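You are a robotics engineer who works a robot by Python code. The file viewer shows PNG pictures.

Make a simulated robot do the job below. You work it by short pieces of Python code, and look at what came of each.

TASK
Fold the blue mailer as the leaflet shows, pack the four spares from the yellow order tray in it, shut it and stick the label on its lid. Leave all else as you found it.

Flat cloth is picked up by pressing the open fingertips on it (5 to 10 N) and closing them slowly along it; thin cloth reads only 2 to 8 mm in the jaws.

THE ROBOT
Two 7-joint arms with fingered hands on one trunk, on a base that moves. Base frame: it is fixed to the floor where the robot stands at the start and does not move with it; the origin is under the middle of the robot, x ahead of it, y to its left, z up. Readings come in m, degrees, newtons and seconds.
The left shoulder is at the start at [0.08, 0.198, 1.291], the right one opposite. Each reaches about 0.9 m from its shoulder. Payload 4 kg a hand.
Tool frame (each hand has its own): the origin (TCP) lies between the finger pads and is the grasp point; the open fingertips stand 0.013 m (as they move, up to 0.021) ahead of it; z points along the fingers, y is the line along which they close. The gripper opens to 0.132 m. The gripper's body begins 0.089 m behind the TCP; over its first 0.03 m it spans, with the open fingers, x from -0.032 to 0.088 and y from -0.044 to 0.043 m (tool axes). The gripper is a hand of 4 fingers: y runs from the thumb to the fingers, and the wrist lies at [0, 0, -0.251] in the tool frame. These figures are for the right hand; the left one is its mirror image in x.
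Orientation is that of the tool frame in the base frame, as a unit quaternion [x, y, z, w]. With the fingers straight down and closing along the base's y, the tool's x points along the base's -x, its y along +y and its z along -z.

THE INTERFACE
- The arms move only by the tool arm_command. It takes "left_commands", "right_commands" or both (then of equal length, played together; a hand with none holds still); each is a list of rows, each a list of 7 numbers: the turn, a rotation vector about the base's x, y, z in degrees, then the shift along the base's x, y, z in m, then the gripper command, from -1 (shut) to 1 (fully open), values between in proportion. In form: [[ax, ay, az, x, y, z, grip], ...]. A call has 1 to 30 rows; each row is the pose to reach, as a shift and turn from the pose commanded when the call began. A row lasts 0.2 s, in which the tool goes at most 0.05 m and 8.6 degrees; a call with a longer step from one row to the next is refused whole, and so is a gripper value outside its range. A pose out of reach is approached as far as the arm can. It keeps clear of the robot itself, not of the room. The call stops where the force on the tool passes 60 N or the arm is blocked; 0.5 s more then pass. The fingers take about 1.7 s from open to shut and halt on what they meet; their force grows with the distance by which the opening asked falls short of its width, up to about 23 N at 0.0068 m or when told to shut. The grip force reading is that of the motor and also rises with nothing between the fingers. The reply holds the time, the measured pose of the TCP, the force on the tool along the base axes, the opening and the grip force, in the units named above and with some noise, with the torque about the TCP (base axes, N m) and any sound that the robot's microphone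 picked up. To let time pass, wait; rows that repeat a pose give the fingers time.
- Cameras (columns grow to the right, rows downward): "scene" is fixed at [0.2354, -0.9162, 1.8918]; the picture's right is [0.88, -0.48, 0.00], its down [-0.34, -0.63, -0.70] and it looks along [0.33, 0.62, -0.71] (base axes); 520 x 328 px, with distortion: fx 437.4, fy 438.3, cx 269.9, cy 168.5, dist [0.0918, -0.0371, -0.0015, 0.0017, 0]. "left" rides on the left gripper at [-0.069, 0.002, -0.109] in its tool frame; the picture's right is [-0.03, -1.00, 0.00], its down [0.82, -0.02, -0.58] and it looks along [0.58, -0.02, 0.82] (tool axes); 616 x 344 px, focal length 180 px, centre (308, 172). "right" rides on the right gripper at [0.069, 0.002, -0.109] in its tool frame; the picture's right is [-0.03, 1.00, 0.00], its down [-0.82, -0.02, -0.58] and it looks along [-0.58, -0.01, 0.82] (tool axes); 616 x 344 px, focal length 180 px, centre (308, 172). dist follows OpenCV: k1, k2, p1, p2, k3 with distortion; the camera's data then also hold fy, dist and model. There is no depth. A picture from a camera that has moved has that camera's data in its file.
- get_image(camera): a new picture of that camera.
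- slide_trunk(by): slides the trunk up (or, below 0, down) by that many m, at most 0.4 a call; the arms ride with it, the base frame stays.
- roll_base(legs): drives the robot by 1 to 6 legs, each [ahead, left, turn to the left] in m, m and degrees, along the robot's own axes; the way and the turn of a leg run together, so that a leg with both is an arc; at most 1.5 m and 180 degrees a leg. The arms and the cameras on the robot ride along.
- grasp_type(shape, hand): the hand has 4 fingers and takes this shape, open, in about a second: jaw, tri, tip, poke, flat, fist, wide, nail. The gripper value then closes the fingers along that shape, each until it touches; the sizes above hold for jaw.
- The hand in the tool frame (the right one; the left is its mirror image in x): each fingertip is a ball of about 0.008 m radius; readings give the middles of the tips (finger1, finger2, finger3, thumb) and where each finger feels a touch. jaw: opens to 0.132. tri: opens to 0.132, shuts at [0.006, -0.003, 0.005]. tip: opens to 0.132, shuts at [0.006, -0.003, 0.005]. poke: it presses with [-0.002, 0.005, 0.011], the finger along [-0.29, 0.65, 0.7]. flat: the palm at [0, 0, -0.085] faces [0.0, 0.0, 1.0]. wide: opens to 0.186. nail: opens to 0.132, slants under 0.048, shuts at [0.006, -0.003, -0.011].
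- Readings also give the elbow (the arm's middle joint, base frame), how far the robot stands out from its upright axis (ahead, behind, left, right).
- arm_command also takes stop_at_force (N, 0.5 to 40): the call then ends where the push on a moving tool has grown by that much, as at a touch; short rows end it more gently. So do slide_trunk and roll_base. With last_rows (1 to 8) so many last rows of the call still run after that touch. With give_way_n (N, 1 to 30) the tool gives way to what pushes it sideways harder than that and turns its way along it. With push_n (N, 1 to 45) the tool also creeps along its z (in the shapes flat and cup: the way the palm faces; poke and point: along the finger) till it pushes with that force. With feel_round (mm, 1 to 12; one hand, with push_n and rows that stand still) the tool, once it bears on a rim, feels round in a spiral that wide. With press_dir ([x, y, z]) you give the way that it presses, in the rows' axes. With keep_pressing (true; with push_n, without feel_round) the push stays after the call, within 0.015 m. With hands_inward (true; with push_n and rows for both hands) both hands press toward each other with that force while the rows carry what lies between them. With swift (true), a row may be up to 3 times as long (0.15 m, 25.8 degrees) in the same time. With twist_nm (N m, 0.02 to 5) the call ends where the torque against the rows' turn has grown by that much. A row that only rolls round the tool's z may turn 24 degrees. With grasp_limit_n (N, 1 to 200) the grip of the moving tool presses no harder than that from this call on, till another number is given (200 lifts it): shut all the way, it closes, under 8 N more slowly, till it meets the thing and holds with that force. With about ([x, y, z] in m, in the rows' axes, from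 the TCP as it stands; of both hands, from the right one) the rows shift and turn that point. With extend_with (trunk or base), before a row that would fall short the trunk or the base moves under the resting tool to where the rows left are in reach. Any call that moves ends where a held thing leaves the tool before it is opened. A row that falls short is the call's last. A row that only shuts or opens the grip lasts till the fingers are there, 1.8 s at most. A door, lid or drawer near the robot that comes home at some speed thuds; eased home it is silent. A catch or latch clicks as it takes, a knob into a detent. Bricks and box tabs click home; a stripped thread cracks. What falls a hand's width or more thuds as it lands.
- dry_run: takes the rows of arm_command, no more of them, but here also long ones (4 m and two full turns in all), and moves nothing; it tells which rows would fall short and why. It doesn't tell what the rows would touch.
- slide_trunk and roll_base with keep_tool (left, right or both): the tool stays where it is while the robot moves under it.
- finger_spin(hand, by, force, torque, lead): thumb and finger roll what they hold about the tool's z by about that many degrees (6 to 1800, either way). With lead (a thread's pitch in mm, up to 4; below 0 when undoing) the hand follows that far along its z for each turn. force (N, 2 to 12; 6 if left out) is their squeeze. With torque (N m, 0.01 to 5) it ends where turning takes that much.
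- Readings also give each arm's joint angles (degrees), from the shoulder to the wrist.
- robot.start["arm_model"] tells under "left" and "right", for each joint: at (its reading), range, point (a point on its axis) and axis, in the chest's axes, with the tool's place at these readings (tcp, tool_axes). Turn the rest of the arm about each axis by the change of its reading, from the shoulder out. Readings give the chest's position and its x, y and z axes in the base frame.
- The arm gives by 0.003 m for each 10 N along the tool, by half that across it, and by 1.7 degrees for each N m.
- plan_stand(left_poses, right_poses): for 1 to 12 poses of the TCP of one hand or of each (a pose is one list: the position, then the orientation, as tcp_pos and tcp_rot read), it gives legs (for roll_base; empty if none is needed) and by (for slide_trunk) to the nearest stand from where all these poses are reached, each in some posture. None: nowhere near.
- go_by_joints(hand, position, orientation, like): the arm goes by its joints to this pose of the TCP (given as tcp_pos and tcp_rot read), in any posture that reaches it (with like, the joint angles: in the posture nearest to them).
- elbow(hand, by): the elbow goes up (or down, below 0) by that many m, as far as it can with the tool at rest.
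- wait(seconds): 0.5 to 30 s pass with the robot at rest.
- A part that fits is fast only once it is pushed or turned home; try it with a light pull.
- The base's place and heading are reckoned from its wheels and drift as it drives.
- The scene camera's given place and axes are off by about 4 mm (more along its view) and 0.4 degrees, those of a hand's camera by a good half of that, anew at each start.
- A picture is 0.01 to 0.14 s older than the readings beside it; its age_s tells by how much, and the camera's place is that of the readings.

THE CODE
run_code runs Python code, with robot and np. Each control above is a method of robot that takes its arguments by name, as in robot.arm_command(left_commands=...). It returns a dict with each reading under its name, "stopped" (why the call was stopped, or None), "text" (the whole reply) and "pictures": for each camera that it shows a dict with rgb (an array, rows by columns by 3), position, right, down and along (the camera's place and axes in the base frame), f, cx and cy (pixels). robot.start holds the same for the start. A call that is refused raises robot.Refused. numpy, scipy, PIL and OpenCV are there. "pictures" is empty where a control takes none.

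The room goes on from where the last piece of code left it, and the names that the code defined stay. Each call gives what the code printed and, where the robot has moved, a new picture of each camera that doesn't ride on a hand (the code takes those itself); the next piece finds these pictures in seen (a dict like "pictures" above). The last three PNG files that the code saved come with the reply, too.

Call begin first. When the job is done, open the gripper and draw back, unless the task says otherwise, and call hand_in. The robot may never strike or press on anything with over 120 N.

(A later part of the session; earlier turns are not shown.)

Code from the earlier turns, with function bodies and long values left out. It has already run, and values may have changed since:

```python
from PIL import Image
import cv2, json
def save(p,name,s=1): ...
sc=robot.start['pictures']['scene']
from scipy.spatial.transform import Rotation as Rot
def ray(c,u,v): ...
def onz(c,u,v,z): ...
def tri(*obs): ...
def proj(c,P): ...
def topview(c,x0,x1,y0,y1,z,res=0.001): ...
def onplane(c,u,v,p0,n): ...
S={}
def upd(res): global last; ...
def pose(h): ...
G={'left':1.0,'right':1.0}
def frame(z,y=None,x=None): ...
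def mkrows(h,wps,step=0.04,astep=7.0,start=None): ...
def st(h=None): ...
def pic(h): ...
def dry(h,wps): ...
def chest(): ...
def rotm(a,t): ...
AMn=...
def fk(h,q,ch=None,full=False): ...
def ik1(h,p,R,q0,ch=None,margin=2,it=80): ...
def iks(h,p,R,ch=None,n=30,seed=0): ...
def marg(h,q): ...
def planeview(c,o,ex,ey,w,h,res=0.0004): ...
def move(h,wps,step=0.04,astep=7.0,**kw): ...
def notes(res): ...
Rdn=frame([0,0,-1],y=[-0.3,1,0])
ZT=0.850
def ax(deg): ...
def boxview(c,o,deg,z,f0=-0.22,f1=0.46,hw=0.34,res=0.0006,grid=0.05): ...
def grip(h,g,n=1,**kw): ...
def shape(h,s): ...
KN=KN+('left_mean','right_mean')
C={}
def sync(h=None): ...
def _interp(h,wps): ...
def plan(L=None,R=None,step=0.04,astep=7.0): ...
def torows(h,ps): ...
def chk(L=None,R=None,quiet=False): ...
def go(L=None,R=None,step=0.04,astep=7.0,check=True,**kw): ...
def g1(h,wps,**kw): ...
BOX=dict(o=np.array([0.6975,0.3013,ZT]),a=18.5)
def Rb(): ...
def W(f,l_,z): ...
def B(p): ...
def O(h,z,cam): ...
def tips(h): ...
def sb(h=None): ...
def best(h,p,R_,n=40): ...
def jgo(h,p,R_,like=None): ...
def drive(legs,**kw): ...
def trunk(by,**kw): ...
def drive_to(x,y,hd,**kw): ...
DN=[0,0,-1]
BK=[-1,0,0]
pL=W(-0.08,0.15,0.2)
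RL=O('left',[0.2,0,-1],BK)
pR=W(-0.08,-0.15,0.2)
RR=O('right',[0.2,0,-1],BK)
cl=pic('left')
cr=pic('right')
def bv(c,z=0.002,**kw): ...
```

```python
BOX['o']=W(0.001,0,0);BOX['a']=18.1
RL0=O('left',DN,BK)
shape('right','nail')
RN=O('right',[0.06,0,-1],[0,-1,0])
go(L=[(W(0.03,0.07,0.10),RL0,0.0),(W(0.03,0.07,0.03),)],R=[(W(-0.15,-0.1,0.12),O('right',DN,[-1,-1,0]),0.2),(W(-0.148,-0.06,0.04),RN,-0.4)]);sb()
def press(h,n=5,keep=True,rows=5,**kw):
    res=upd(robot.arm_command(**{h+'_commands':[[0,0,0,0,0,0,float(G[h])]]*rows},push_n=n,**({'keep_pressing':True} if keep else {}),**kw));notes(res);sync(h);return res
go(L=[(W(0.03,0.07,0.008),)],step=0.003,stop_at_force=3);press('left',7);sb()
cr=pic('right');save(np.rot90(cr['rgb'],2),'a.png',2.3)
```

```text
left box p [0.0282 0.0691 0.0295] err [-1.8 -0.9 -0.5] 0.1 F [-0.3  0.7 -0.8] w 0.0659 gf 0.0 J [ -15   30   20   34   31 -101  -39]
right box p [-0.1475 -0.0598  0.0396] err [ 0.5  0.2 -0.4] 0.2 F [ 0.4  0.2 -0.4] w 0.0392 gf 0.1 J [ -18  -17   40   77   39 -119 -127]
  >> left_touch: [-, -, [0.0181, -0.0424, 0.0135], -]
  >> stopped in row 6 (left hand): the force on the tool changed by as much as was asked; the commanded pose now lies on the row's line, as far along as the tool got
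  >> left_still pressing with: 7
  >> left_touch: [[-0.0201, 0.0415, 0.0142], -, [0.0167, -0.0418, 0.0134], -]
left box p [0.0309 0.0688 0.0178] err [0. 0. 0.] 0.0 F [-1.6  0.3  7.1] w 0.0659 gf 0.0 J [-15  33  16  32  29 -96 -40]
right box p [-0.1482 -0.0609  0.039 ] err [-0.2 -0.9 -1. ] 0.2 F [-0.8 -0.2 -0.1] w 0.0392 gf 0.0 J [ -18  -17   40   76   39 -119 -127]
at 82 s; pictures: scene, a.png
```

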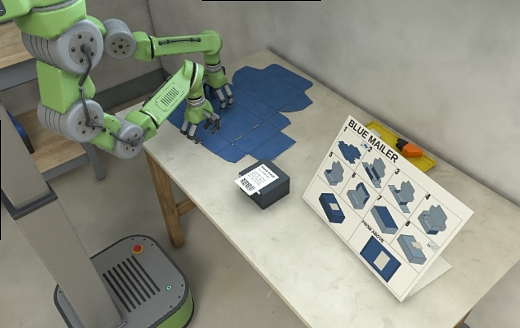

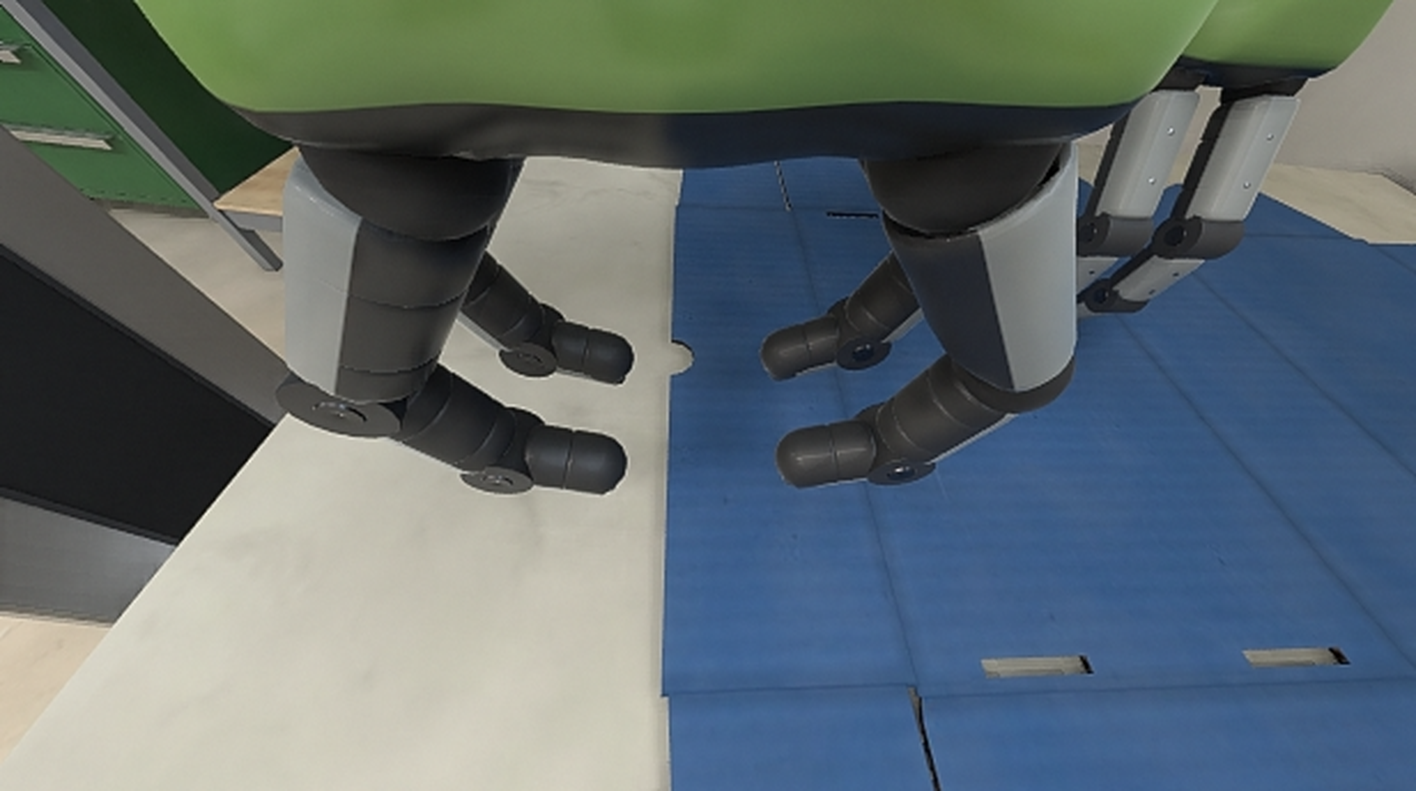

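```python
go(R=[(W(-0.148,-0.06,0.010),)])
go(R=[(W(-0.148,-0.06,-0.006),)],step=0.002,stop_at_force=2);sb('right')
press('right',2.5,keep=False);sb('right');print(tips('right'))
ims=[]
def crop(c): return np.rot90(c['rgb'][100:230,210:410],2)
ims.append(crop(pic('right')))
for i in range(3):
    p=C['right'][0]+Rb().apply([0.005,0,0])
    go(R=[(p,)],step=0.002,push_n=2.5,check=False);sb();ims.append(crop(pic('right')))
save(np.vstack([np.hstack(ims[:2]),np.hstack(ims[2:])]),'a.png',4)
```

```text
>> left_still pressing with: 7
  >> left_touch: [[-0.0203, 0.0406, 0.0141], -, [0.0166, -0.0413, 0.014], -]
  >> left_still pressing with: 7
  >> left_touch: [[-0.0195, 0.0432, 0.0154], -, [0.0163, -0.0414, 0.0149], -]
  >> right_touch: [-, -, [-0.0179, -0.0238, -0.0031], -]
  >> stopped in row 8 (right hand): the force on the tool changed by as much as was asked; the commanded pose now lies on the row's line, as far along as the tool got
right box p [-0.1467 -0.0612 -0.0011] err [0. 0. 0.] 0.0 F [ 0.1 -0.   0.3] w 0.0394 gf 0.2 J [ -18  -14   34   73   34 -109 -132]
  >> left_still pressing with: 7
  >> left_touch: [[-0.02, 0.0432, 0.0137], -, [0.0166, -0.0428, 0.0141], -]
  >> right_touch: [-, -, [-0.0187, -0.0227, -0.0026], -]
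right box p [-0.1472 -0.0614 -0.0008] err [0. 0. 0.] 0.0 F [0.2 0.  1.8] w 0.0394 gf 0.0 J [ -18  -14   35   73   34 -109 -132]
[[-0.1753 -0.0791  0.0081]
 [-0.1758 -0.0432  0.0084]
 [-0.1197 -0.0429  0.012 ]
 [-0.1203 -0.0797  0.0119]]
  >> left_still pressing with: 7
  >> left_touch: [[-0.0206, 0.0429, 0.0141], -, [0.0168, -0.0423, 0.0143], -]
  >> right_touch: [-, -, [-0.0182, -0.0234, -0.0025], -]
left box p [0.031  0.0684 0.0178] err [ 0.2 -0.4  0. ] 0.1 F [-1.3 -0.4  6.4] w 0.0666 gf 0.2 J [-15  33  16  32  29 -96 -40]
right box p [-0.1445 -0.0618 -0.0014] err [0. 0. 0.] 0.0 F [0.1 0.2 1.2] w 0.0393 gf 0.1 J [ -18  -14   34   72   34 -109 -132]
  >> left_still pressing with: 7
  >> left_touch: [[-0.0205, 0.0431, 0.0144], -, [0.0179, -0.0426, 0.0138], -]
  >> right_touch: [-, [-0.017, 0.0241, -0.003], [-0.0177, -0.0234, -0.0031], -]
left box p [0.031  0.0684 0.0178] err [ 0.2 -0.4  0. ] 0.2 F [-0.3 -0.1  7.4] w 0.0666 gf 0.0 J [-15  33  16  32  29 -96 -40]
right box p [-0.1377 -0.061  -0.0018] err [0. 0. 0.] 0.0 F [-0.2 -0.5  2.4] w 0.0401 gf 0.0 J [ -18  -12   34   71   34 -109 -133]
  >> left_still pressing with: 7
  >> left_touch: [[-0.0196, 0.0419, 0.0148], -, [0.0169, -0.0433, 0.0136], -]
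  >> right_touch: [[0.0172, 0.0248, -0.0053], [-0.0174, 0.0239, -0.005], [-0.0184, -0.0232, -0.0026], -]
left box p [0.031  0.0682 0.0179] err [ 0.1 -0.6  0.1] 0.3 F [0.3 0.1 5.6] w 0.0666 gf 0.1 J [-15  33  16  32  29 -96 -41]
right box p [-0.1337 -0.0618 -0.0009] err [0. 0. 0.] 0.0 F [-4.3  0.1  4.4] w 0.0402 gf 0.1 J [ -18  -11   34   70   34 -109 -133]
at 89 s; pictures: scene, a.png
```

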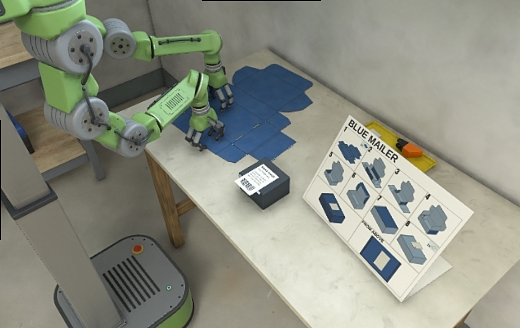

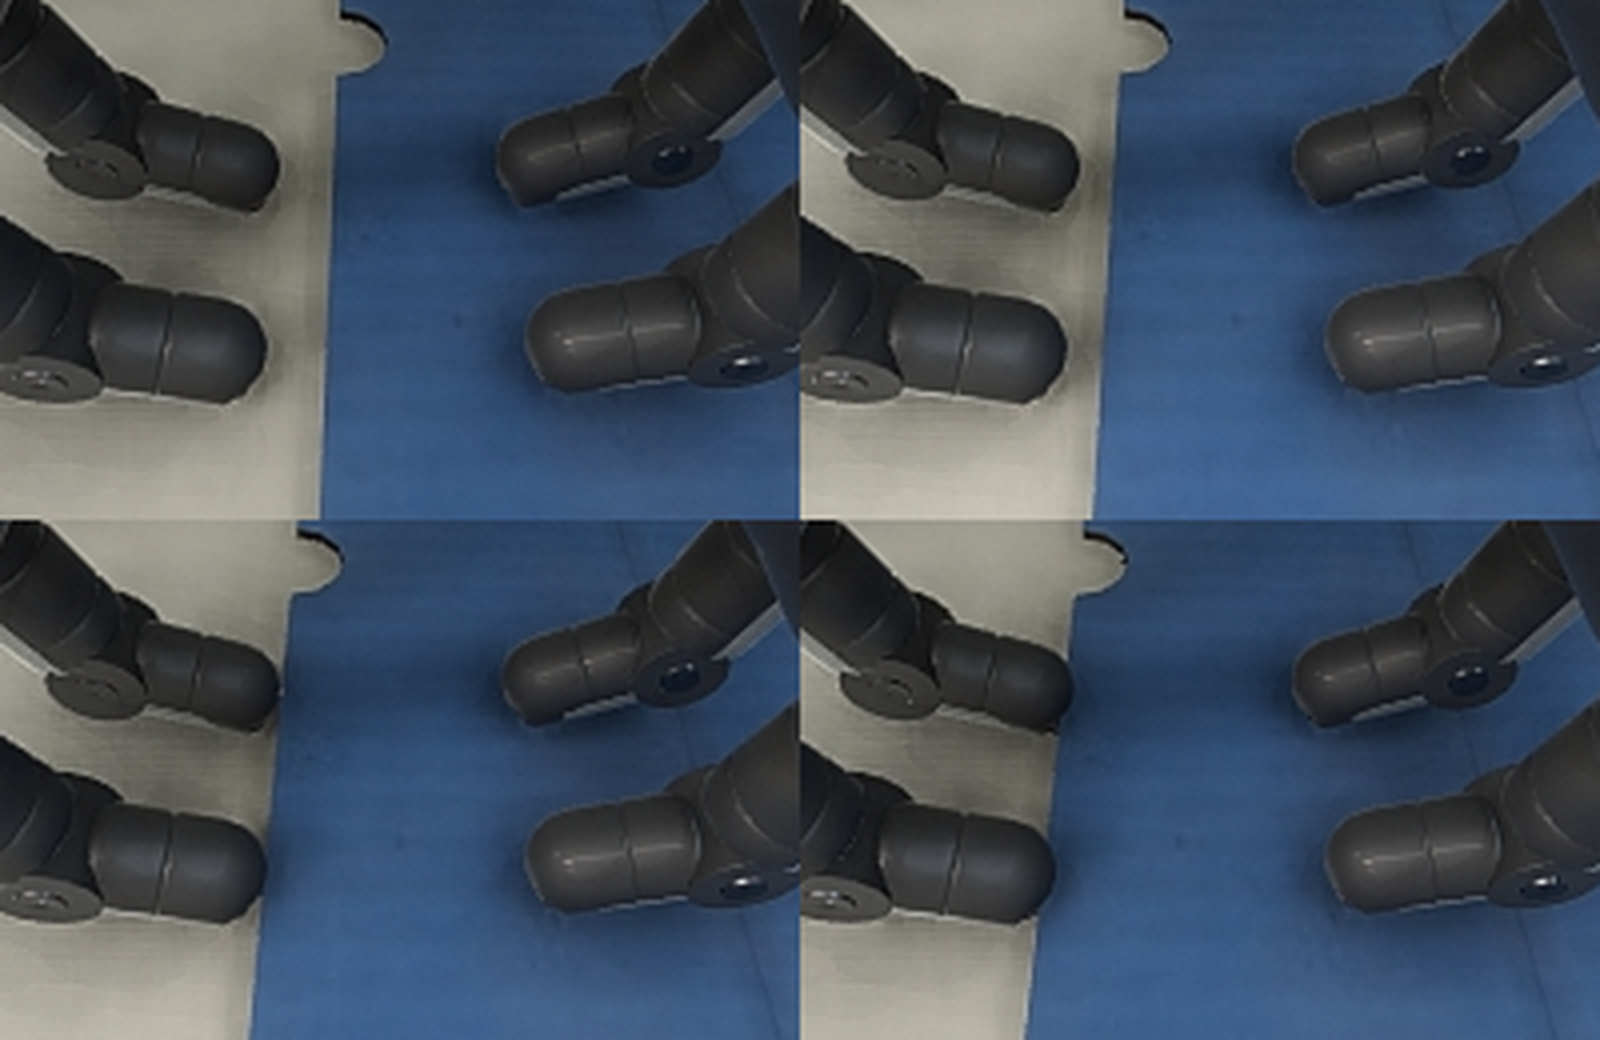

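```python
KN=KN+('left_still','right_still')
p0=B(C['right'][0]);ims=[]
for zz in (0.005,0.012,0.022):
    df=0.076-np.sqrt(0.076**2-zz**2)
    go(R=[(W(p0[0]+df,p0[1],p0[2]+zz),)],step=0.003,check=False);sb('right');ims.append(crop(pic('right')))
ims.append(crop(pic('left')))
save(np.vstack([np.hstack(ims[:2]),np.hstack(ims[2:])]),'a.png',4)
```

```text
>> left_touch: [[-0.0202, 0.0428, 0.0141], -, [0.0165, -0.0422, 0.0139], -]
  >> right_touch: [[0.0179, 0.025, -0.0019], -, -, -]
right box p [-0.1337 -0.062   0.0016] err [-0.2 -0.2 -2.5] 0.0 F [-1.4  0.7 -0.8] w 0.0401 gf 0.1 J [ -18  -12   34   71   35 -110 -132]
  >> left_touch: [[-0.0216, 0.04, 0.0143], -, [0.0155, -0.0418, 0.0153], -]
right box p [-0.1325 -0.0604  0.0112] err [0.2 1.4 0.1] 0.0 F [-0.4  0.1 -0.5] w 0.0398 gf 0.0 J [ -17  -12   35   71   36 -112 -132]
  >> left_touch: [[-0.0197, 0.0403, 0.015], -, [0.0177, -0.0424, 0.0141], -]
right box p [-0.1298 -0.0608  0.0204] err [ 0.7  1.  -0.7] 0.0 F [ 0.2  1.  -0.3] w 0.0398 gf 0.0 J [ -17  -12   37   72   37 -114 -130]
at 92 s; pictures: scene, a.png
```

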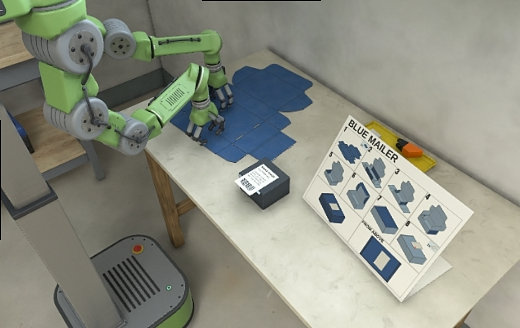

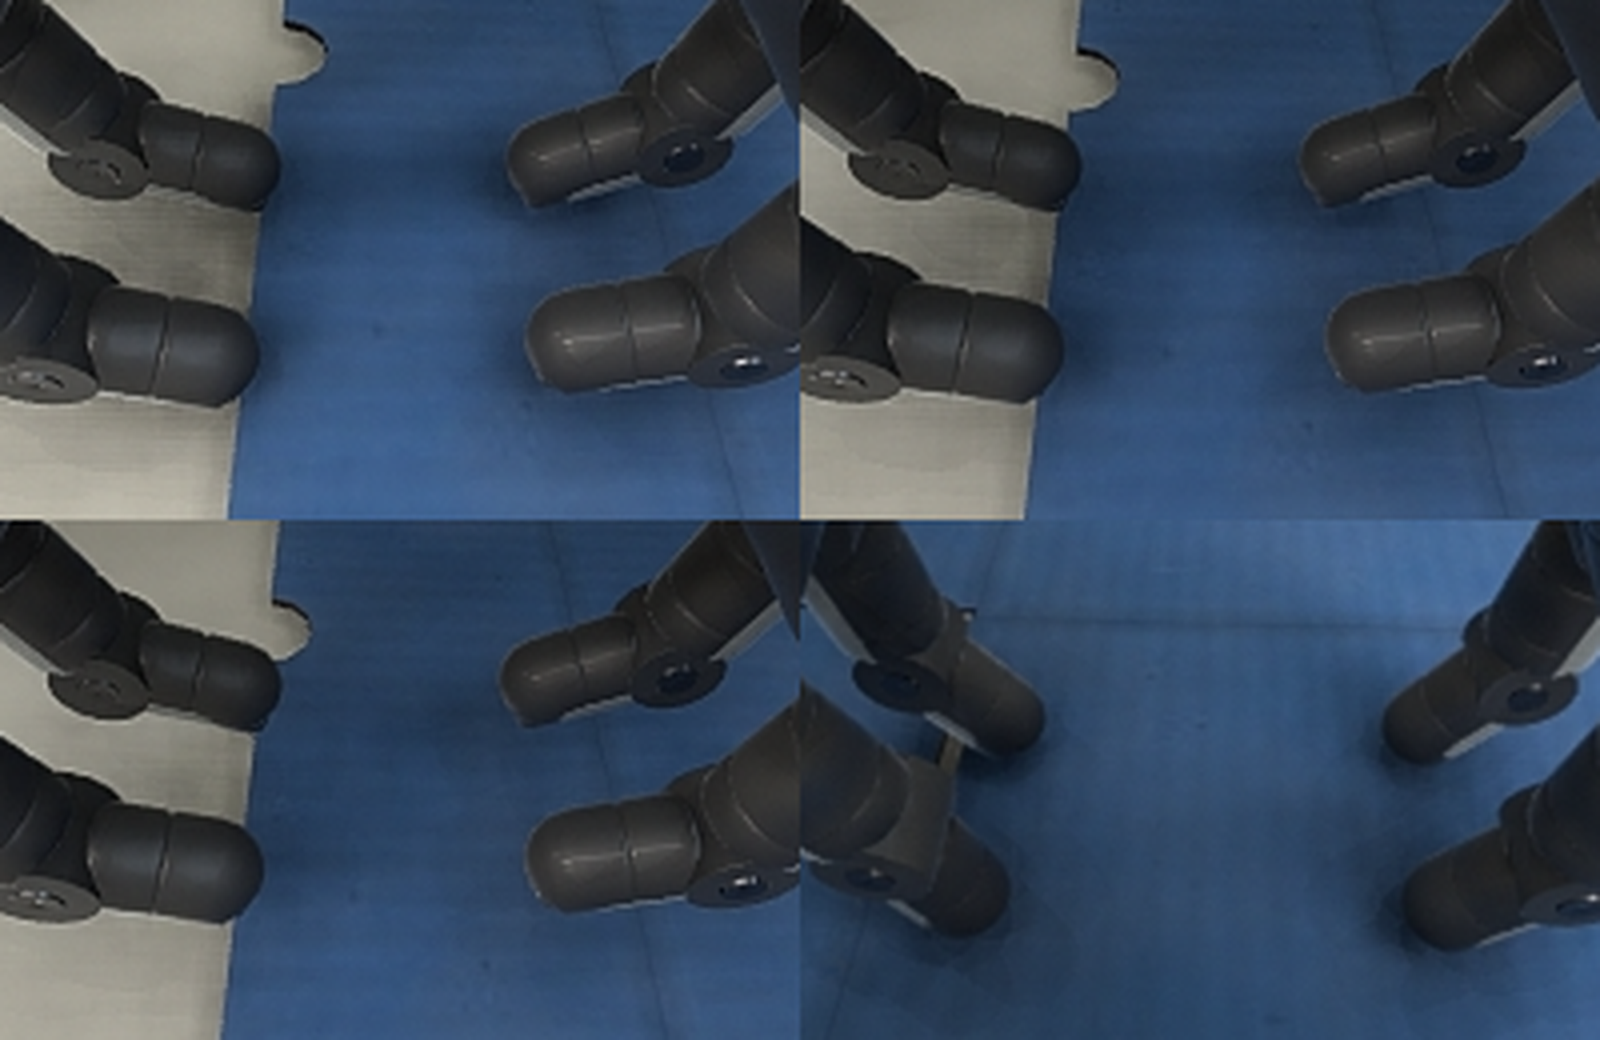

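```python
def notes(res,touch=False):
    bad=False
    for ln in res['text'].split('\n'):
        if not ln.startswith(KN) and ln.strip():
            if '_touch' in ln and not touch: continue
            print('  >>',ln[:230])
            if 'out of reach' in ln: bad=True
    return bad
go(R=[(W(-0.15,-0.08,0.08),),(W(-0.2,-0.12,0.15),O('right',DN,BK))]);shape('right','jaw')
cr=pic('right');save(bv(cr,0.0,f0=-0.45,f1=0.2,hw=0.5,res=0.0008),'a.png')
save(np.rot90(pic('left')['rgb'],2),'b.png',2)
for n,(u,v,z) in dict(benchtop=(200,135,0.8),benchtop9=(200,135,0.9),leg=(100*3,170*3,0)).items(): print(n,onz(sc,u/3,v/3,z))
```

```text
benchtop [0.296  1.1927 0.8   ]
benchtop9 [0.2905 0.9995 0.9   ]
leg [0.2248 1.1897 0.    ]
at 97 s; pictures: scene, a.png, b.png
```

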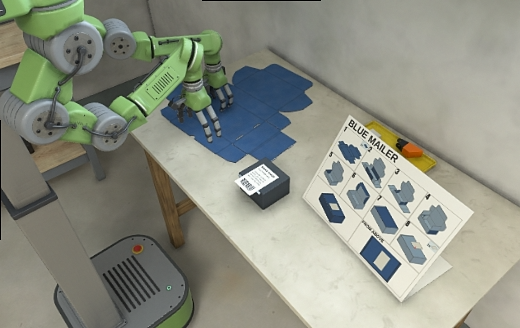

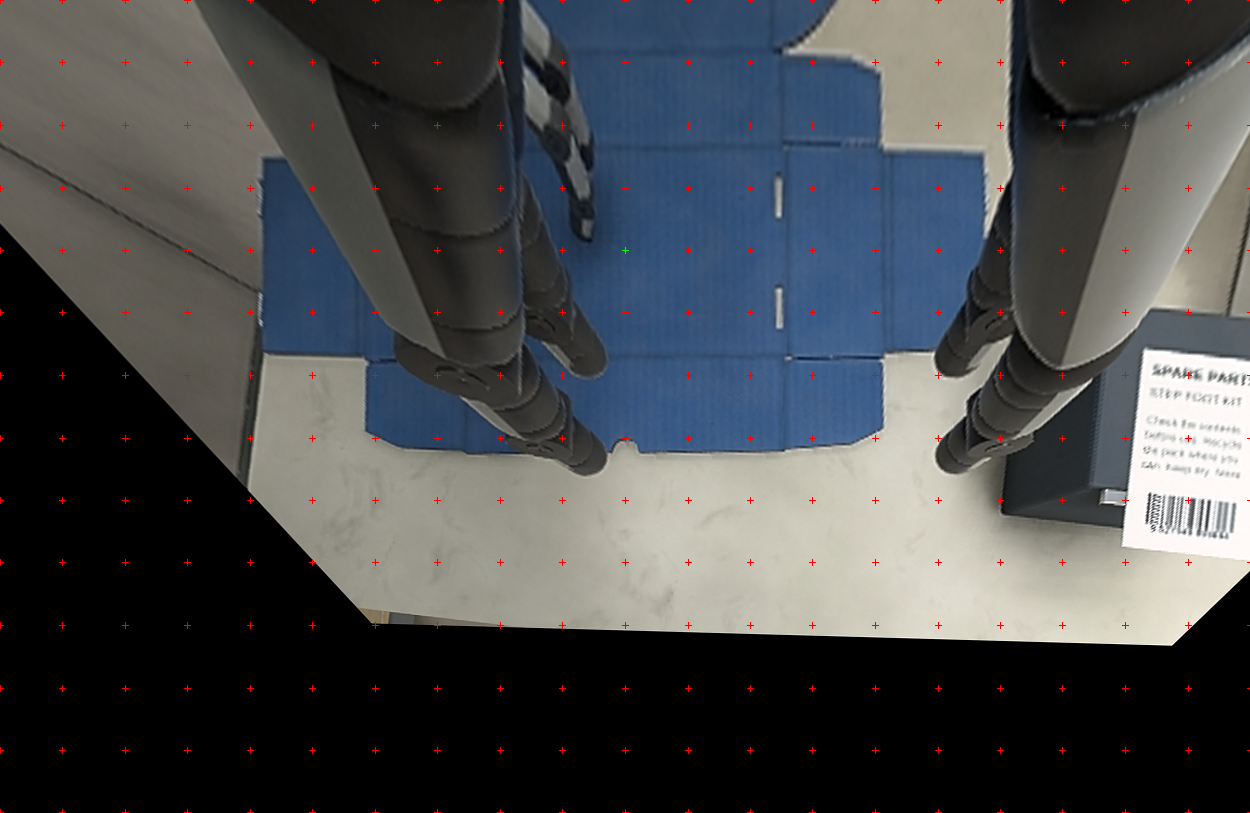

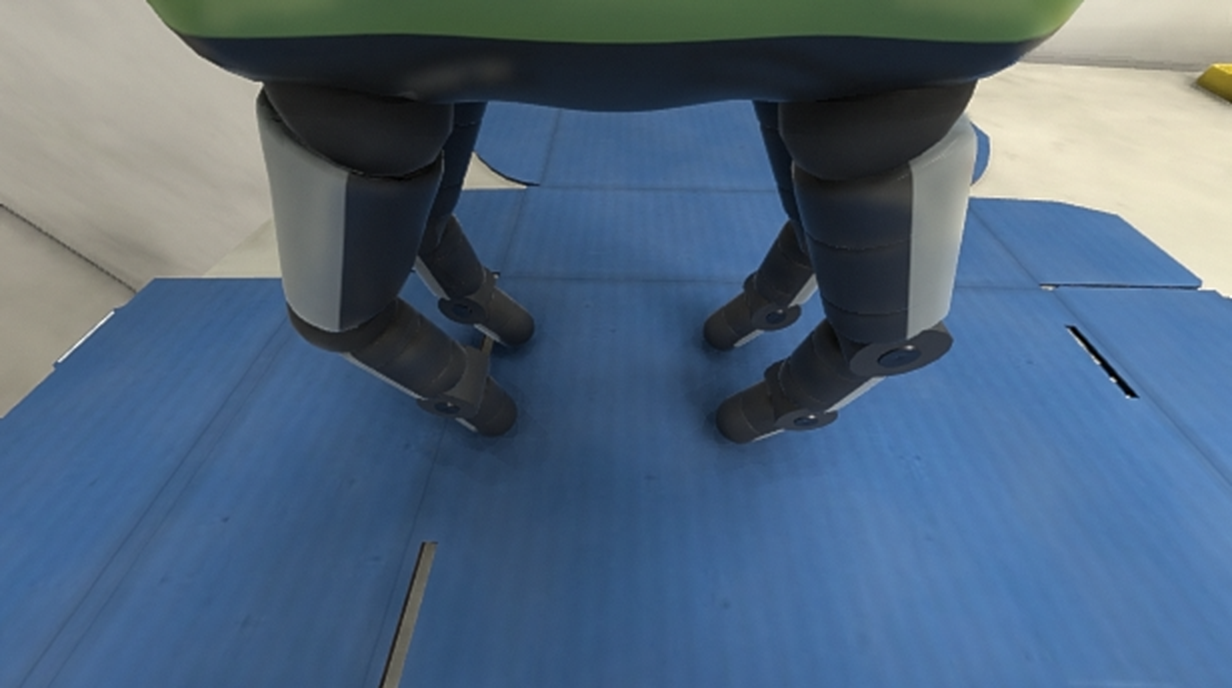

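```python
TAB=dict(o=W(-0.274,0.312,0),a=11.1)
def WT(u,v,z=0): return TAB['o']+Rot.from_euler('z',TAB['a'],degrees=True).apply([u,v,z])
def BT(p): return Rot.from_euler('z',TAB['a'],degrees=True).inv().apply(np.array(p)-TAB['o'])
print(TAB)
sync()
go(L=[(W(0.03,0.07,0.04),),(W(0.03,0.04,0.03),RL0,1.0),(W(0.03,0.04,0.03),RL0,1.0)],R=[(W(-0.2,-0.2,0.17),)])
grip('left',1.0)
go(L=[(W(0.03,0.04,0.008),)],step=0.003,stop_at_force=3);press('left',6,keep=False);sb('left')
def slide(h,newo,newa,n=6,step=0.01):
    dR=Rot.from_euler('z',newa-BOX['a'],degrees=True)
    p,R_=C[h];pn=newo+dR.apply(p-BOX['o'])
    g1(h,[(pn,dR*R_)],step=step,astep=3,push_n=n)
    BOX['o']=np.array(newo);BOX['a']=newa
slide('left',WT(0.05,-0.15),11.1);sb()
save(bv(pic('left'),f0=-0.25,f1=0.35,res=0.0007),'a.png')
```

```text
{'o': array([0.3411, 0.5131, 0.85  ]), 'a': 11.1}
  >> stopped in row 6 (left hand): the force on the tool changed by as much as was asked; the commanded pose now lies on the row's line, as far along as the tool got
left box p [0.0293 0.0412 0.0143] err [0. 0. 0.] 0.0 F [-1.6  1.2  5.6] w 0.1321 gf 0.0 J [-18  38  12  27  28 -93 -40]
left box p [0.0304 0.039  0.0149] err [0. 0. 0.] 0.0 F [ 2.2 -1.7  5.5] w 0.1307 gf 0.1 J [  -8  -37   47   83   38 -115  -46]
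right box p [ 0.0863 -0.35    0.1724] err [ 0.5 -0.9  2.4] 0.1 F [ 0.9 -0.3  0. ] w 0.1318 gf 0.0 J [   6  -42   82   72   58 -146  -43]
at 108 s; pictures: scene, a.png
```

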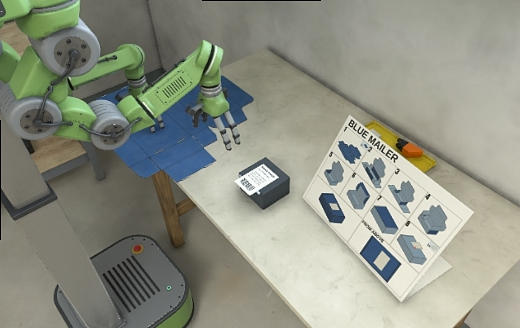

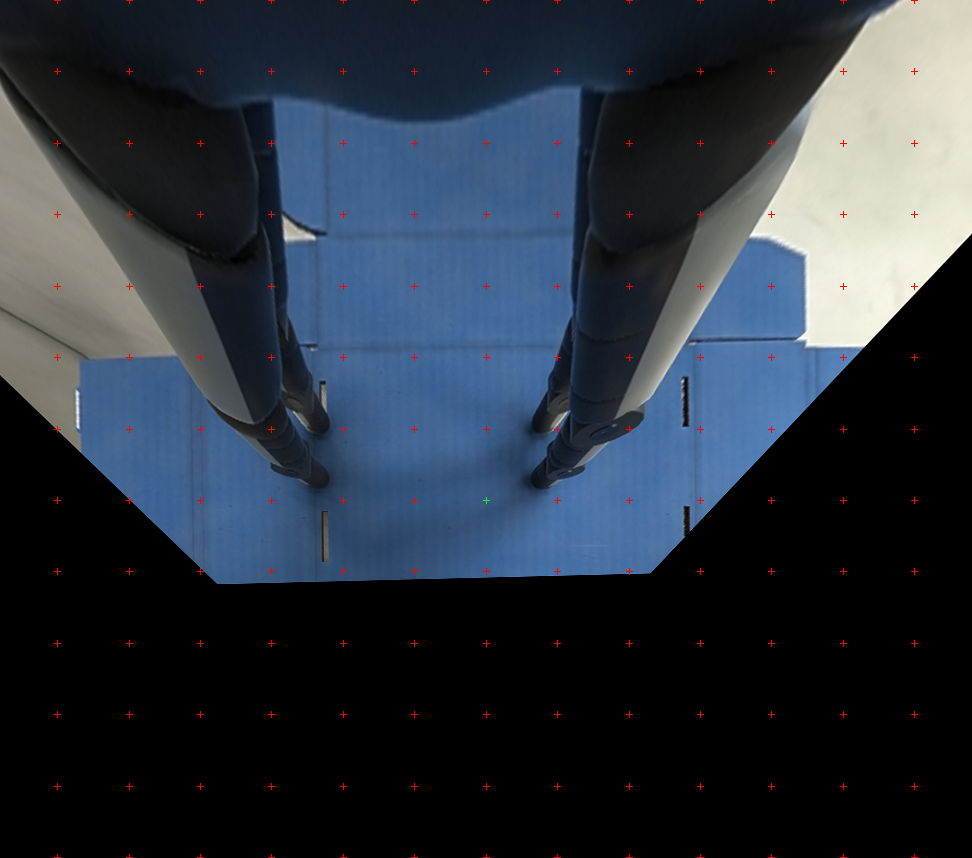

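```python
BOX['o']=W(0.022,-0.013,0)
slide('left',WT(0.048,-0.148),11.1,n=7,step=0.005)
go(L=[(W(0.05,0.05,0.05),),(W(0.05,0.06,0.16),O('left',[0.15,0,-1],BK))])
p=WT(-0.46,-0.17);drive_to(p[0],p[1],11.1)
go(L=[(W(-0.11,0.13,0.19),O('left',[0.1,0,-1],BK))],R=[(W(-0.11,-0.15,0.19),O('right',[0.1,0,-1],BK))]);sb()
cl=pic('left');cr=pic('right')
save(np.hstack([bv(cl,f0=-0.25,f1=0.42,res=0.0008),bv(cr,f0=-0.25,f1=0.42,res=0.0008)]),'a.png')
```

```text
base [-0.0709, 0.2565, 10.7]
left box p [-0.1113  0.129   0.1893] err [-1.3 -1.  -0.7] 0.1 F [ 1.   0.2 -0.6] w 0.1308 gf 0.1 J [  -9  -46   79   83   55 -143  -26]
right box p [-0.1103 -0.1468  0.1911] err [-0.3  3.2  1.1] 0.2 F [ 0.6 -0.1 -0.1] w 0.1318 gf 0.0 J [ -14  -48   86   76   51 -138  -24]
at 115 s; pictures: scene, a.png
```

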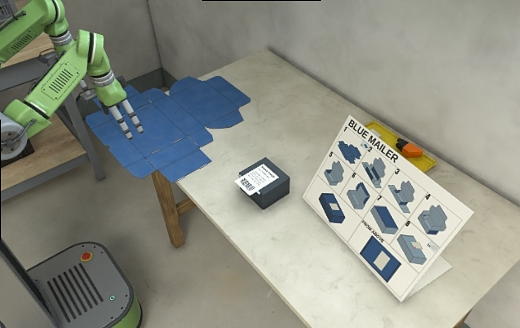

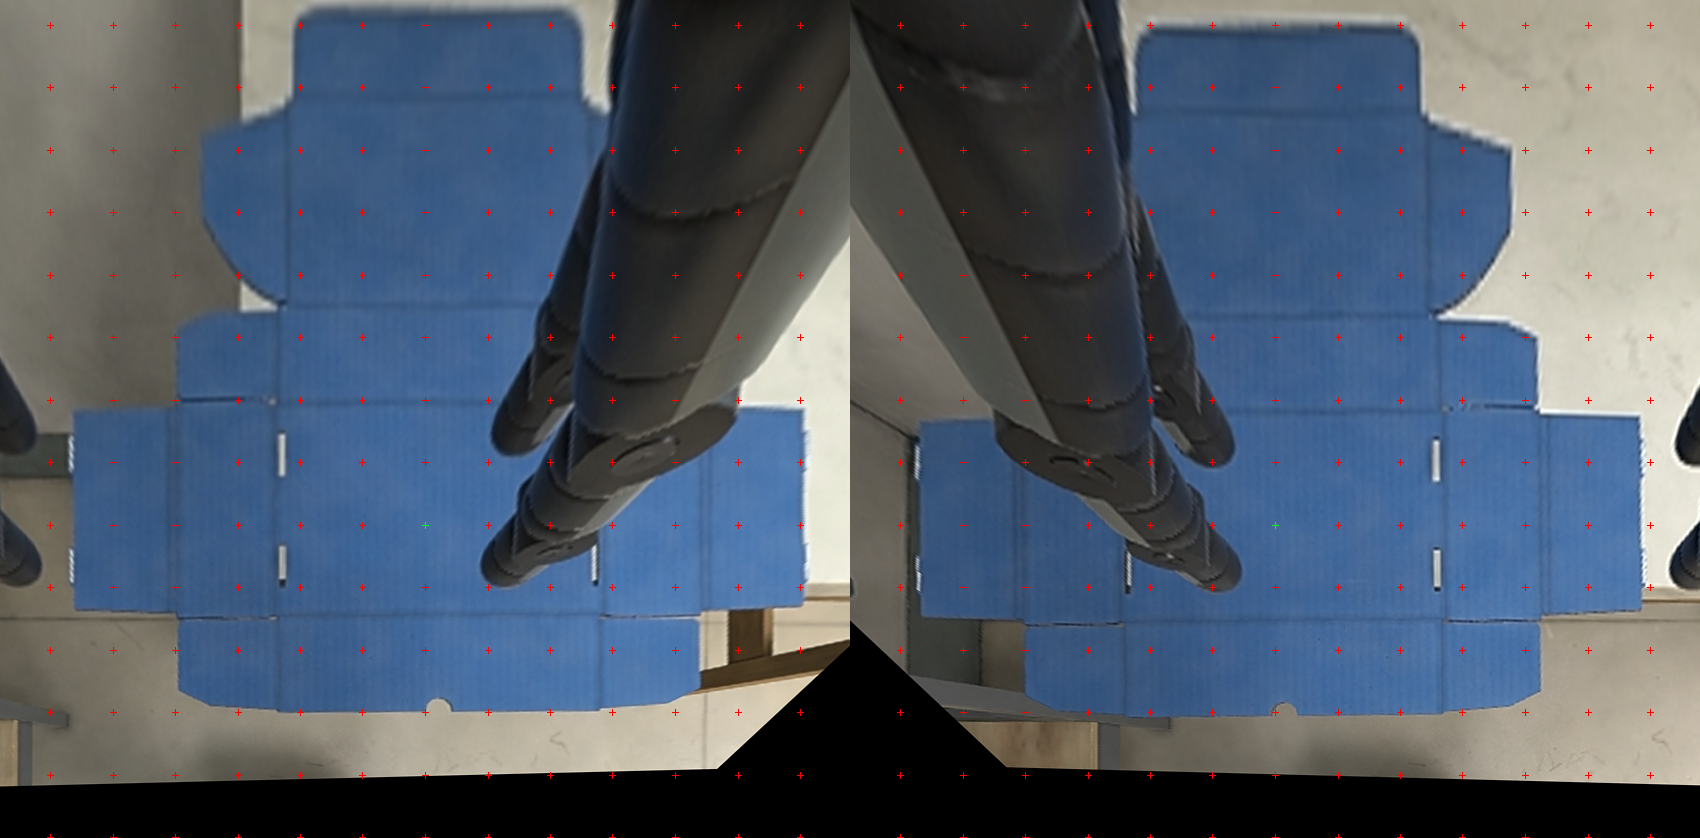

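```python
BOX['o']=W(0.0105,-0.009,0);BOX['a']=11.3
HD,HW,H=0.0835,0.129,0.076
ANG=dict(F=0,Bk=0,eFL=0,eFR=0,eBL=0,eBR=0,sL=0,sR=0,pL=0,pR=0,iL=0,iR=0,lid=0,tuck=0,dL=0,dR=0)
def child(fr,orig,out,deg):
    # fr=(o,ex,ey,n); panel coords (a along hinge, b outward)
    o,ex,ey,n=fr;o2=o+orig[0]*ex+orig[1]*ey;d=out[0]*ex+out[1]*ey
    hx=np.cross(d,n);t=np.radians(deg)
    return (o2,hx,d*np.cos(t)+n*np.sin(t),n*np.cos(t)-d*np.sin(t))
def panels(A=None):
    a=dict(ANG);a.update(A or {})
    fl=(np.array([0,0,0.001]),np.array([0,-1.,0]),np.array([1.,0,0]),np.array([0,0,1.]))
    P={}
    def add(n,fr,poly): P[n]=(fr,np.array([fr[0]+x*fr[1]+y*fr[2] for x,y in poly]))
    def rect(w,h): return [(-w,0),(w,0),(w,h),(-w,h)]
    add('floor',fl,[(-HW,-HD),(HW,-HD),(HW,HD),(-HW,HD)])
    F=child(fl,(0,-HD),(0,-1),a['F']);add('F',F,rect(0.127,H))
    Bk=child(fl,(0,HD),(0,1),a['Bk']);add('Bk',Bk,rect(0.127,H))
    for nm,par,s in (('eFL',F,1),('eFR',F,-1),('eBL',Bk,-1),('eBR',Bk,1)):
        E=child(par,(s*0.127,0),(s,0),a[nm]);add(nm,E,[(-s*x,y) for x,y in [(0.003,0),(0.074,0),(0.071,0.053),(0.058,0.078),(0.003,0.078)]])
    for k,s in (('L',-1),('R',1)):
        Sd=child(fl,(s*HW,0),(s,0),a['s'+k]);add('s'+k,Sd,rect(0.083,0.077))
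        Sp=child(Sd,(0,0.077),(0,1),a['p'+k]);add('p'+k,Sp,rect(0.08,0.0066))
        In=child(Sp,(0,0.0066),(0,1),a['i'+k]);add('i'+k,In,rect(0.079,0.074))
    Ld=child(Bk,(0,H),(0,1),a['lid']);add('lid',Ld,rect(0.119,0.165))
    T=child(Ld,(0,0.165),(0,1),a['tuck']);add('tuck',T,[(-.114,0),(.114,0),(.114,.055),(.1,.07),(-.1,.07),(-.114,.055)])
    for nm,s in (('dL',-1),('dR',1)):
        D=child(Ld,(s*0.119,0),(s,0),a[nm]);add(nm,D,[(-s*x,y) for x,y in [(0.003,0),(0.012,0.02),(0.035,0.044),(0.072,0.066),(0.133,0.066),(0.157,0)]])
    return P
def Wv(P): return BOX['o']+Rb().apply(P)
def ov(c,A=None,s=2.3,only=None,rot=None,col=(255,255,0),extra=None):
    im=np.array(Image.fromarray(c['rgb']).resize((int(c['rgb'].shape[1]*s),int(c['rgb'].shape[0]*s)),Image.LANCZOS))
    for AA,cc in [(A,col)]+(extra or []):
      for n,(fr,pl) in panels(AA).items():
        if only is not None and n not in only: continue
        w=Wv(pl)
        for i in range(len(w)):
            seg=w[i]+np.linspace(0,1,12)[:,None]*(w[(i+1)%len(w)]-w[i])
            seg=seg[((seg-c['position'])@c['along'])>0.02]
            if len(seg)>1:
                uv=(proj(c,seg)+0.5)*s-0.5
                if np.abs(uv).max()<2e4: cv2.polylines(im,[np.round(uv*8).astype(np.int32)],False,cc,1,cv2.LINE_AA,3)
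    if rot is None: rot=(c['down'][2]>0)
    return np.ascontiguousarray(np.rot90(im,2)) if rot else im
def tcp_for(h,ball,R_,loc): return Wv(np.array(ball,float))-R_.apply(loc)
def TIP(h): return np.array([-0.018 if h=='right' else 0.018,0,0.005])
def front_wp(th,phi,l_=-0.06,r=0.055,off=0.009,h='right'):
    t=np.radians(th);p=np.radians(phi)
    b=np.array([-HD-r*np.cos(t)-off*np.sin(t),l_,0.001+r*np.sin(t)-off*np.cos(t)])
    R_=O(h,[np.cos(p),0,-np.sin(p)],[-np.sin(p),0,-np.cos(p)])
    return (tcp_for(h,b,R_,TIP(h)),R_,-1.0)
go(L=[(W(0.045,0.06,0.10),O('left',DN,BK),0.0),(W(0.045,0.06,0.03),)])
go(L=[(W(0.045,0.06,0.008),)],step=0.003,stop_at_force=3);press('left',7)
w0=front_wp(-20,20)
pre=[(W(-0.21,-0.08,0.10),O('right',[1,0,-1],BK),-1.0),(w0[0]+Rb().apply([-0.05,0,0]),w0[1],-1.0),w0]
chk(R=pre+[front_wp(t,np.interp(t,[0,90,140],[20,50,70])) for t in (0,30,60,90,120,140)])
```

```text
>> stopped in row 7 (left hand): the force on the tool changed by as much as was asked; the commanded pose now lies on the row's line, as far along as the tool got
DRY 11 ['every row is in reach']
at 120 s; pictures: scene
```

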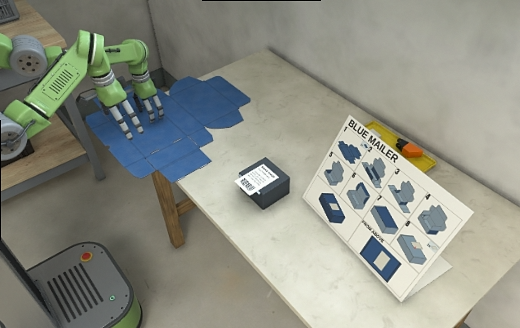

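```python
go(R=pre,step=0.03);sb()
ph=lambda t:np.interp(t,[0,90,140],[20,50,70])
for ts in ((0,15,30),(45,60)):
    go(R=[front_wp(t,ph(t)) for t in ts],step=0.008,astep=4);upd(robot.wait(seconds=1));notes(last,True);sb();print(S.get('right_mean force'))
save(ov(pic('right'),dict(F=60),only=['F','eFL','eFR','floor']),'a.png')
def scn(A=None,box=(60,40,330,230),s=5,**kw):
    c=pic('scene');im=ov(c,A,s=s,rot=False,**kw);return im[box[1]*s:box[3]*s,box[0]*s:box[2]*s]
save(scn(dict(F=60)),'b.png')
```

```text
left box p [0.0446 0.0589 0.0181] err [-0.1  0.  -0.1] 0.1 F [-2.   1.4  8.5] w 0.0657 gf 0.1 J [ -14   12   44   30   32 -102  -44]
right box p [-0.1411 -0.0597 -0.0399] err [1.8 0.3 1.6] 0.3 F [-0.2 -0.5  0.7] w 0.0201 gf 0.1 J [-69 -30  23  64 -64 -72  48]
  >> left_touch: [[-0.0231, 0.0419, 0.0143], -, -, -]
  >> right_touch: [-, [-0.0255, 0.0279, -0.0211], [-0.0264, -0.0271, -0.022], -]
left box p [0.0441 0.0588 0.023 ] err [-0.6 -0.2  4.8] 0.3 F [1.5 1.2 7.7] w 0.0658 gf 0.0 J [ -14   11   45   30   33 -103  -44]
right box p [-0.1484 -0.0573  0.0092] err [0.6 2.7 1.6] 0.2 F [-2.6 -0.7 -2.2] w 0.0 gf 23.0 J [-65 -44  35  80 -47 -70  25]
[-1.82, -1.61, -2.65]
  >> left_touch: [[-0.0233, 0.0421, 0.0149], -, -, -]
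  >> right_touch: [-, [-0.0257, 0.0279, -0.0223], [-0.0265, -0.0254, -0.0189], -]
left box p [0.0463 0.0593 0.0267] err [1.6 0.4 8.5] 0.7 F [ 3.7 -0.   8.7] w 0.0666 gf 0.0 J [ -14   11   45   30   33 -104  -43]
right box p [-0.1346 -0.0589  0.0354] err [-0.4  1.1  1.8] 0.4 F [-4.6 -1.2 -1.9] w 0.0 gf 23.3 J [-54 -50  44  86 -30 -66   1]
[-4.52, -1.91, -1.96]
at 128 s; pictures: scene, a.png, b.png
```

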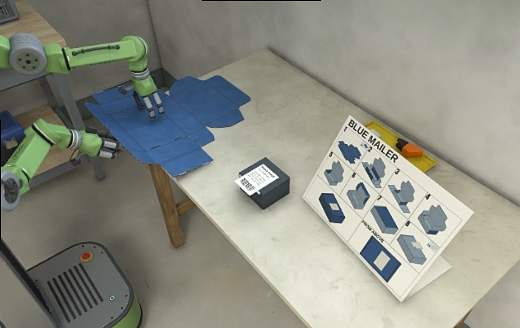

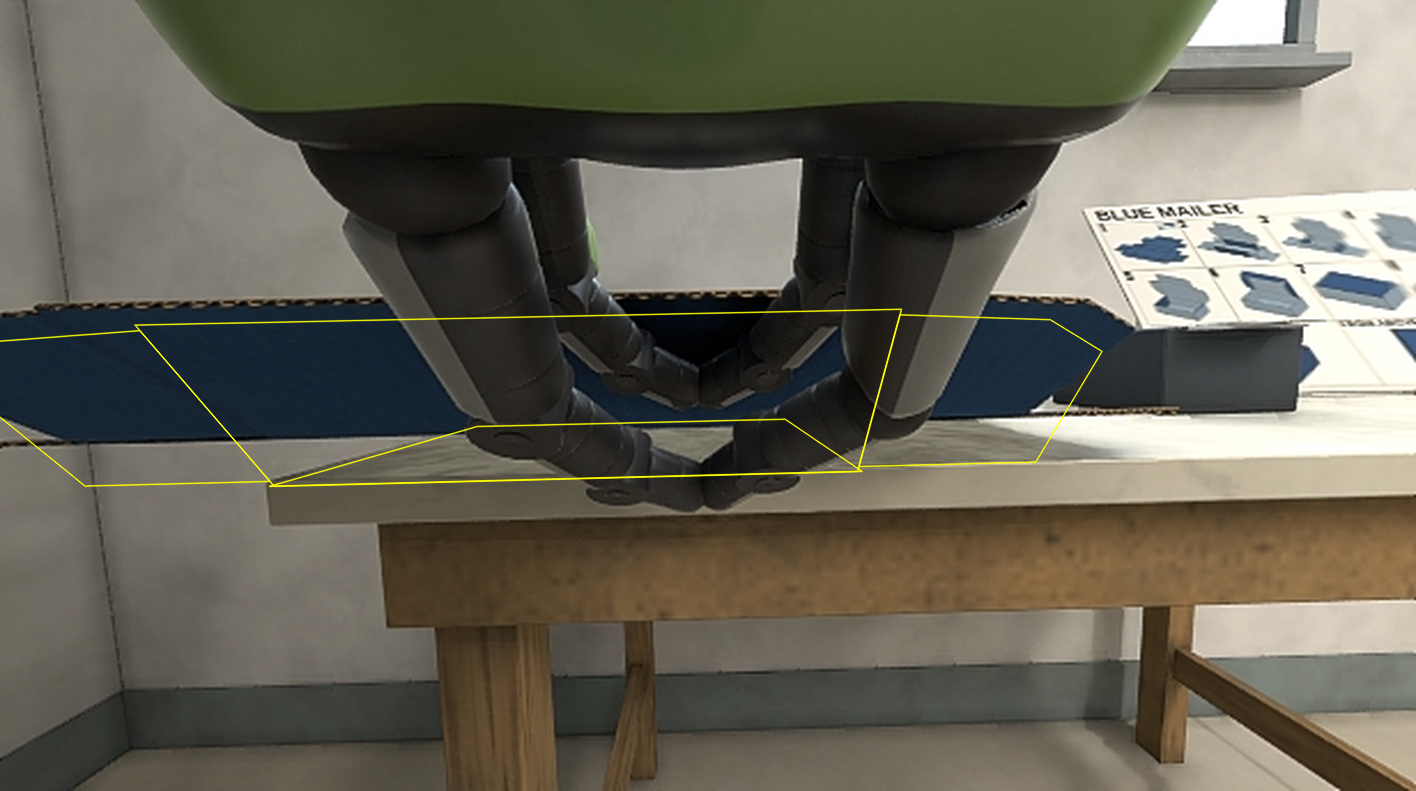

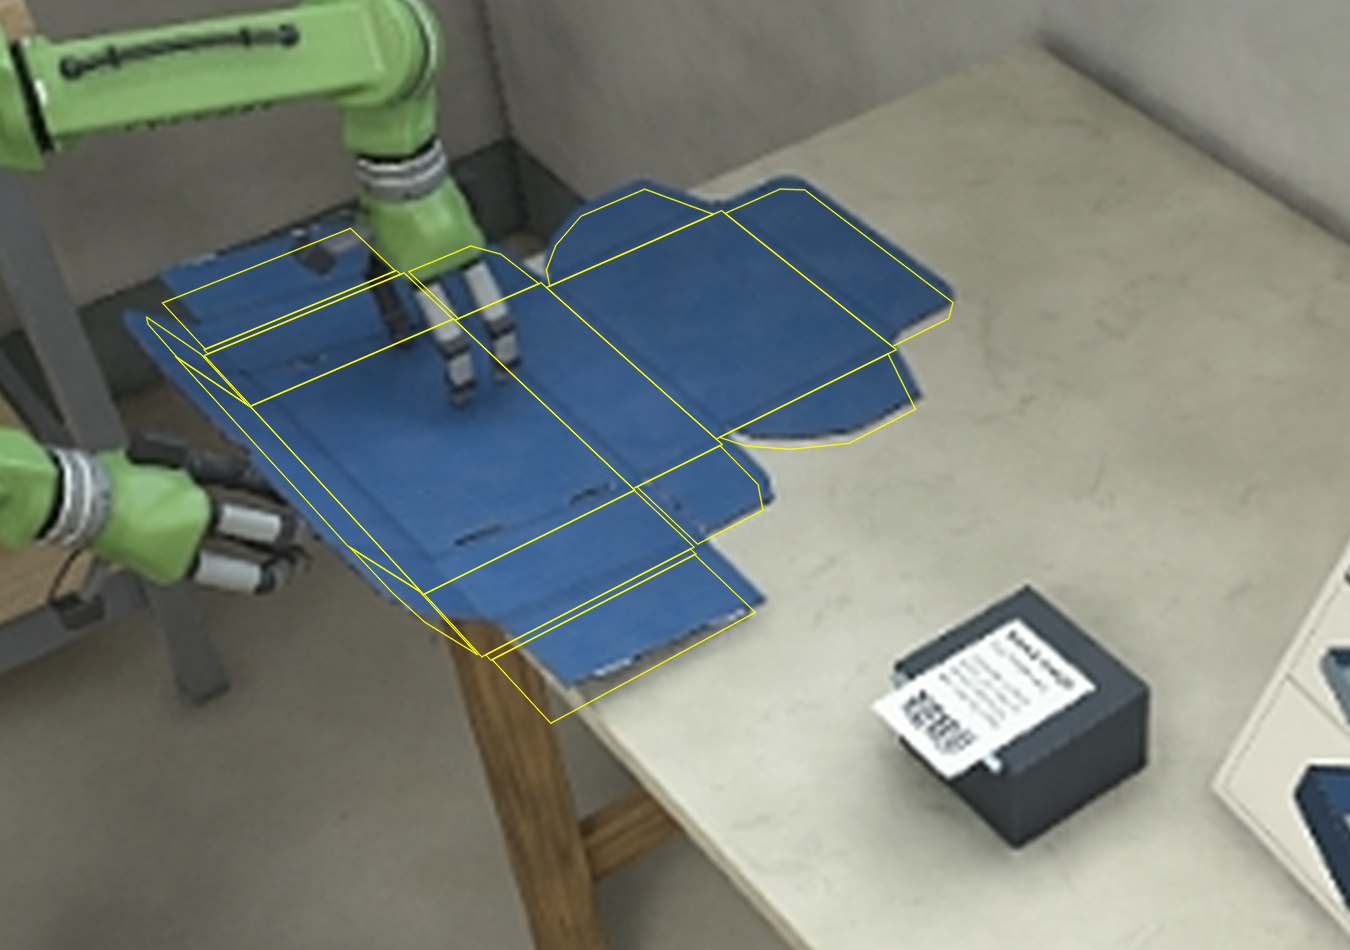

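```python
go(R=[front_wp(t,ph(t),r=0.06) for t in (45,20,0,-20)],step=0.01);upd(robot.wait(seconds=1));sb()
save(ov(pic('right'),dict(F=15),only=['F','eFL','eFR','floor']),'a.png')
save(scn(dict(F=15)),'b.png')
```

```text
left box p [0.0448 0.0609 0.0172] err [ 0.1  1.9 -1. ] 0.1 F [-2.  -0.2  7.5] w 0.0664 gf 0.0 J [ -14   12   44   30   32 -102  -44]
right box p [-0.1472 -0.0581 -0.0423] err [0.5 1.9 0.9] 0.2 F [-0.  -0.6 -0.2] w 0.0 gf 22.5 J [-71 -30  23  63 -62 -74  50]
at 132 s; pictures: scene, a.png, b.png
```

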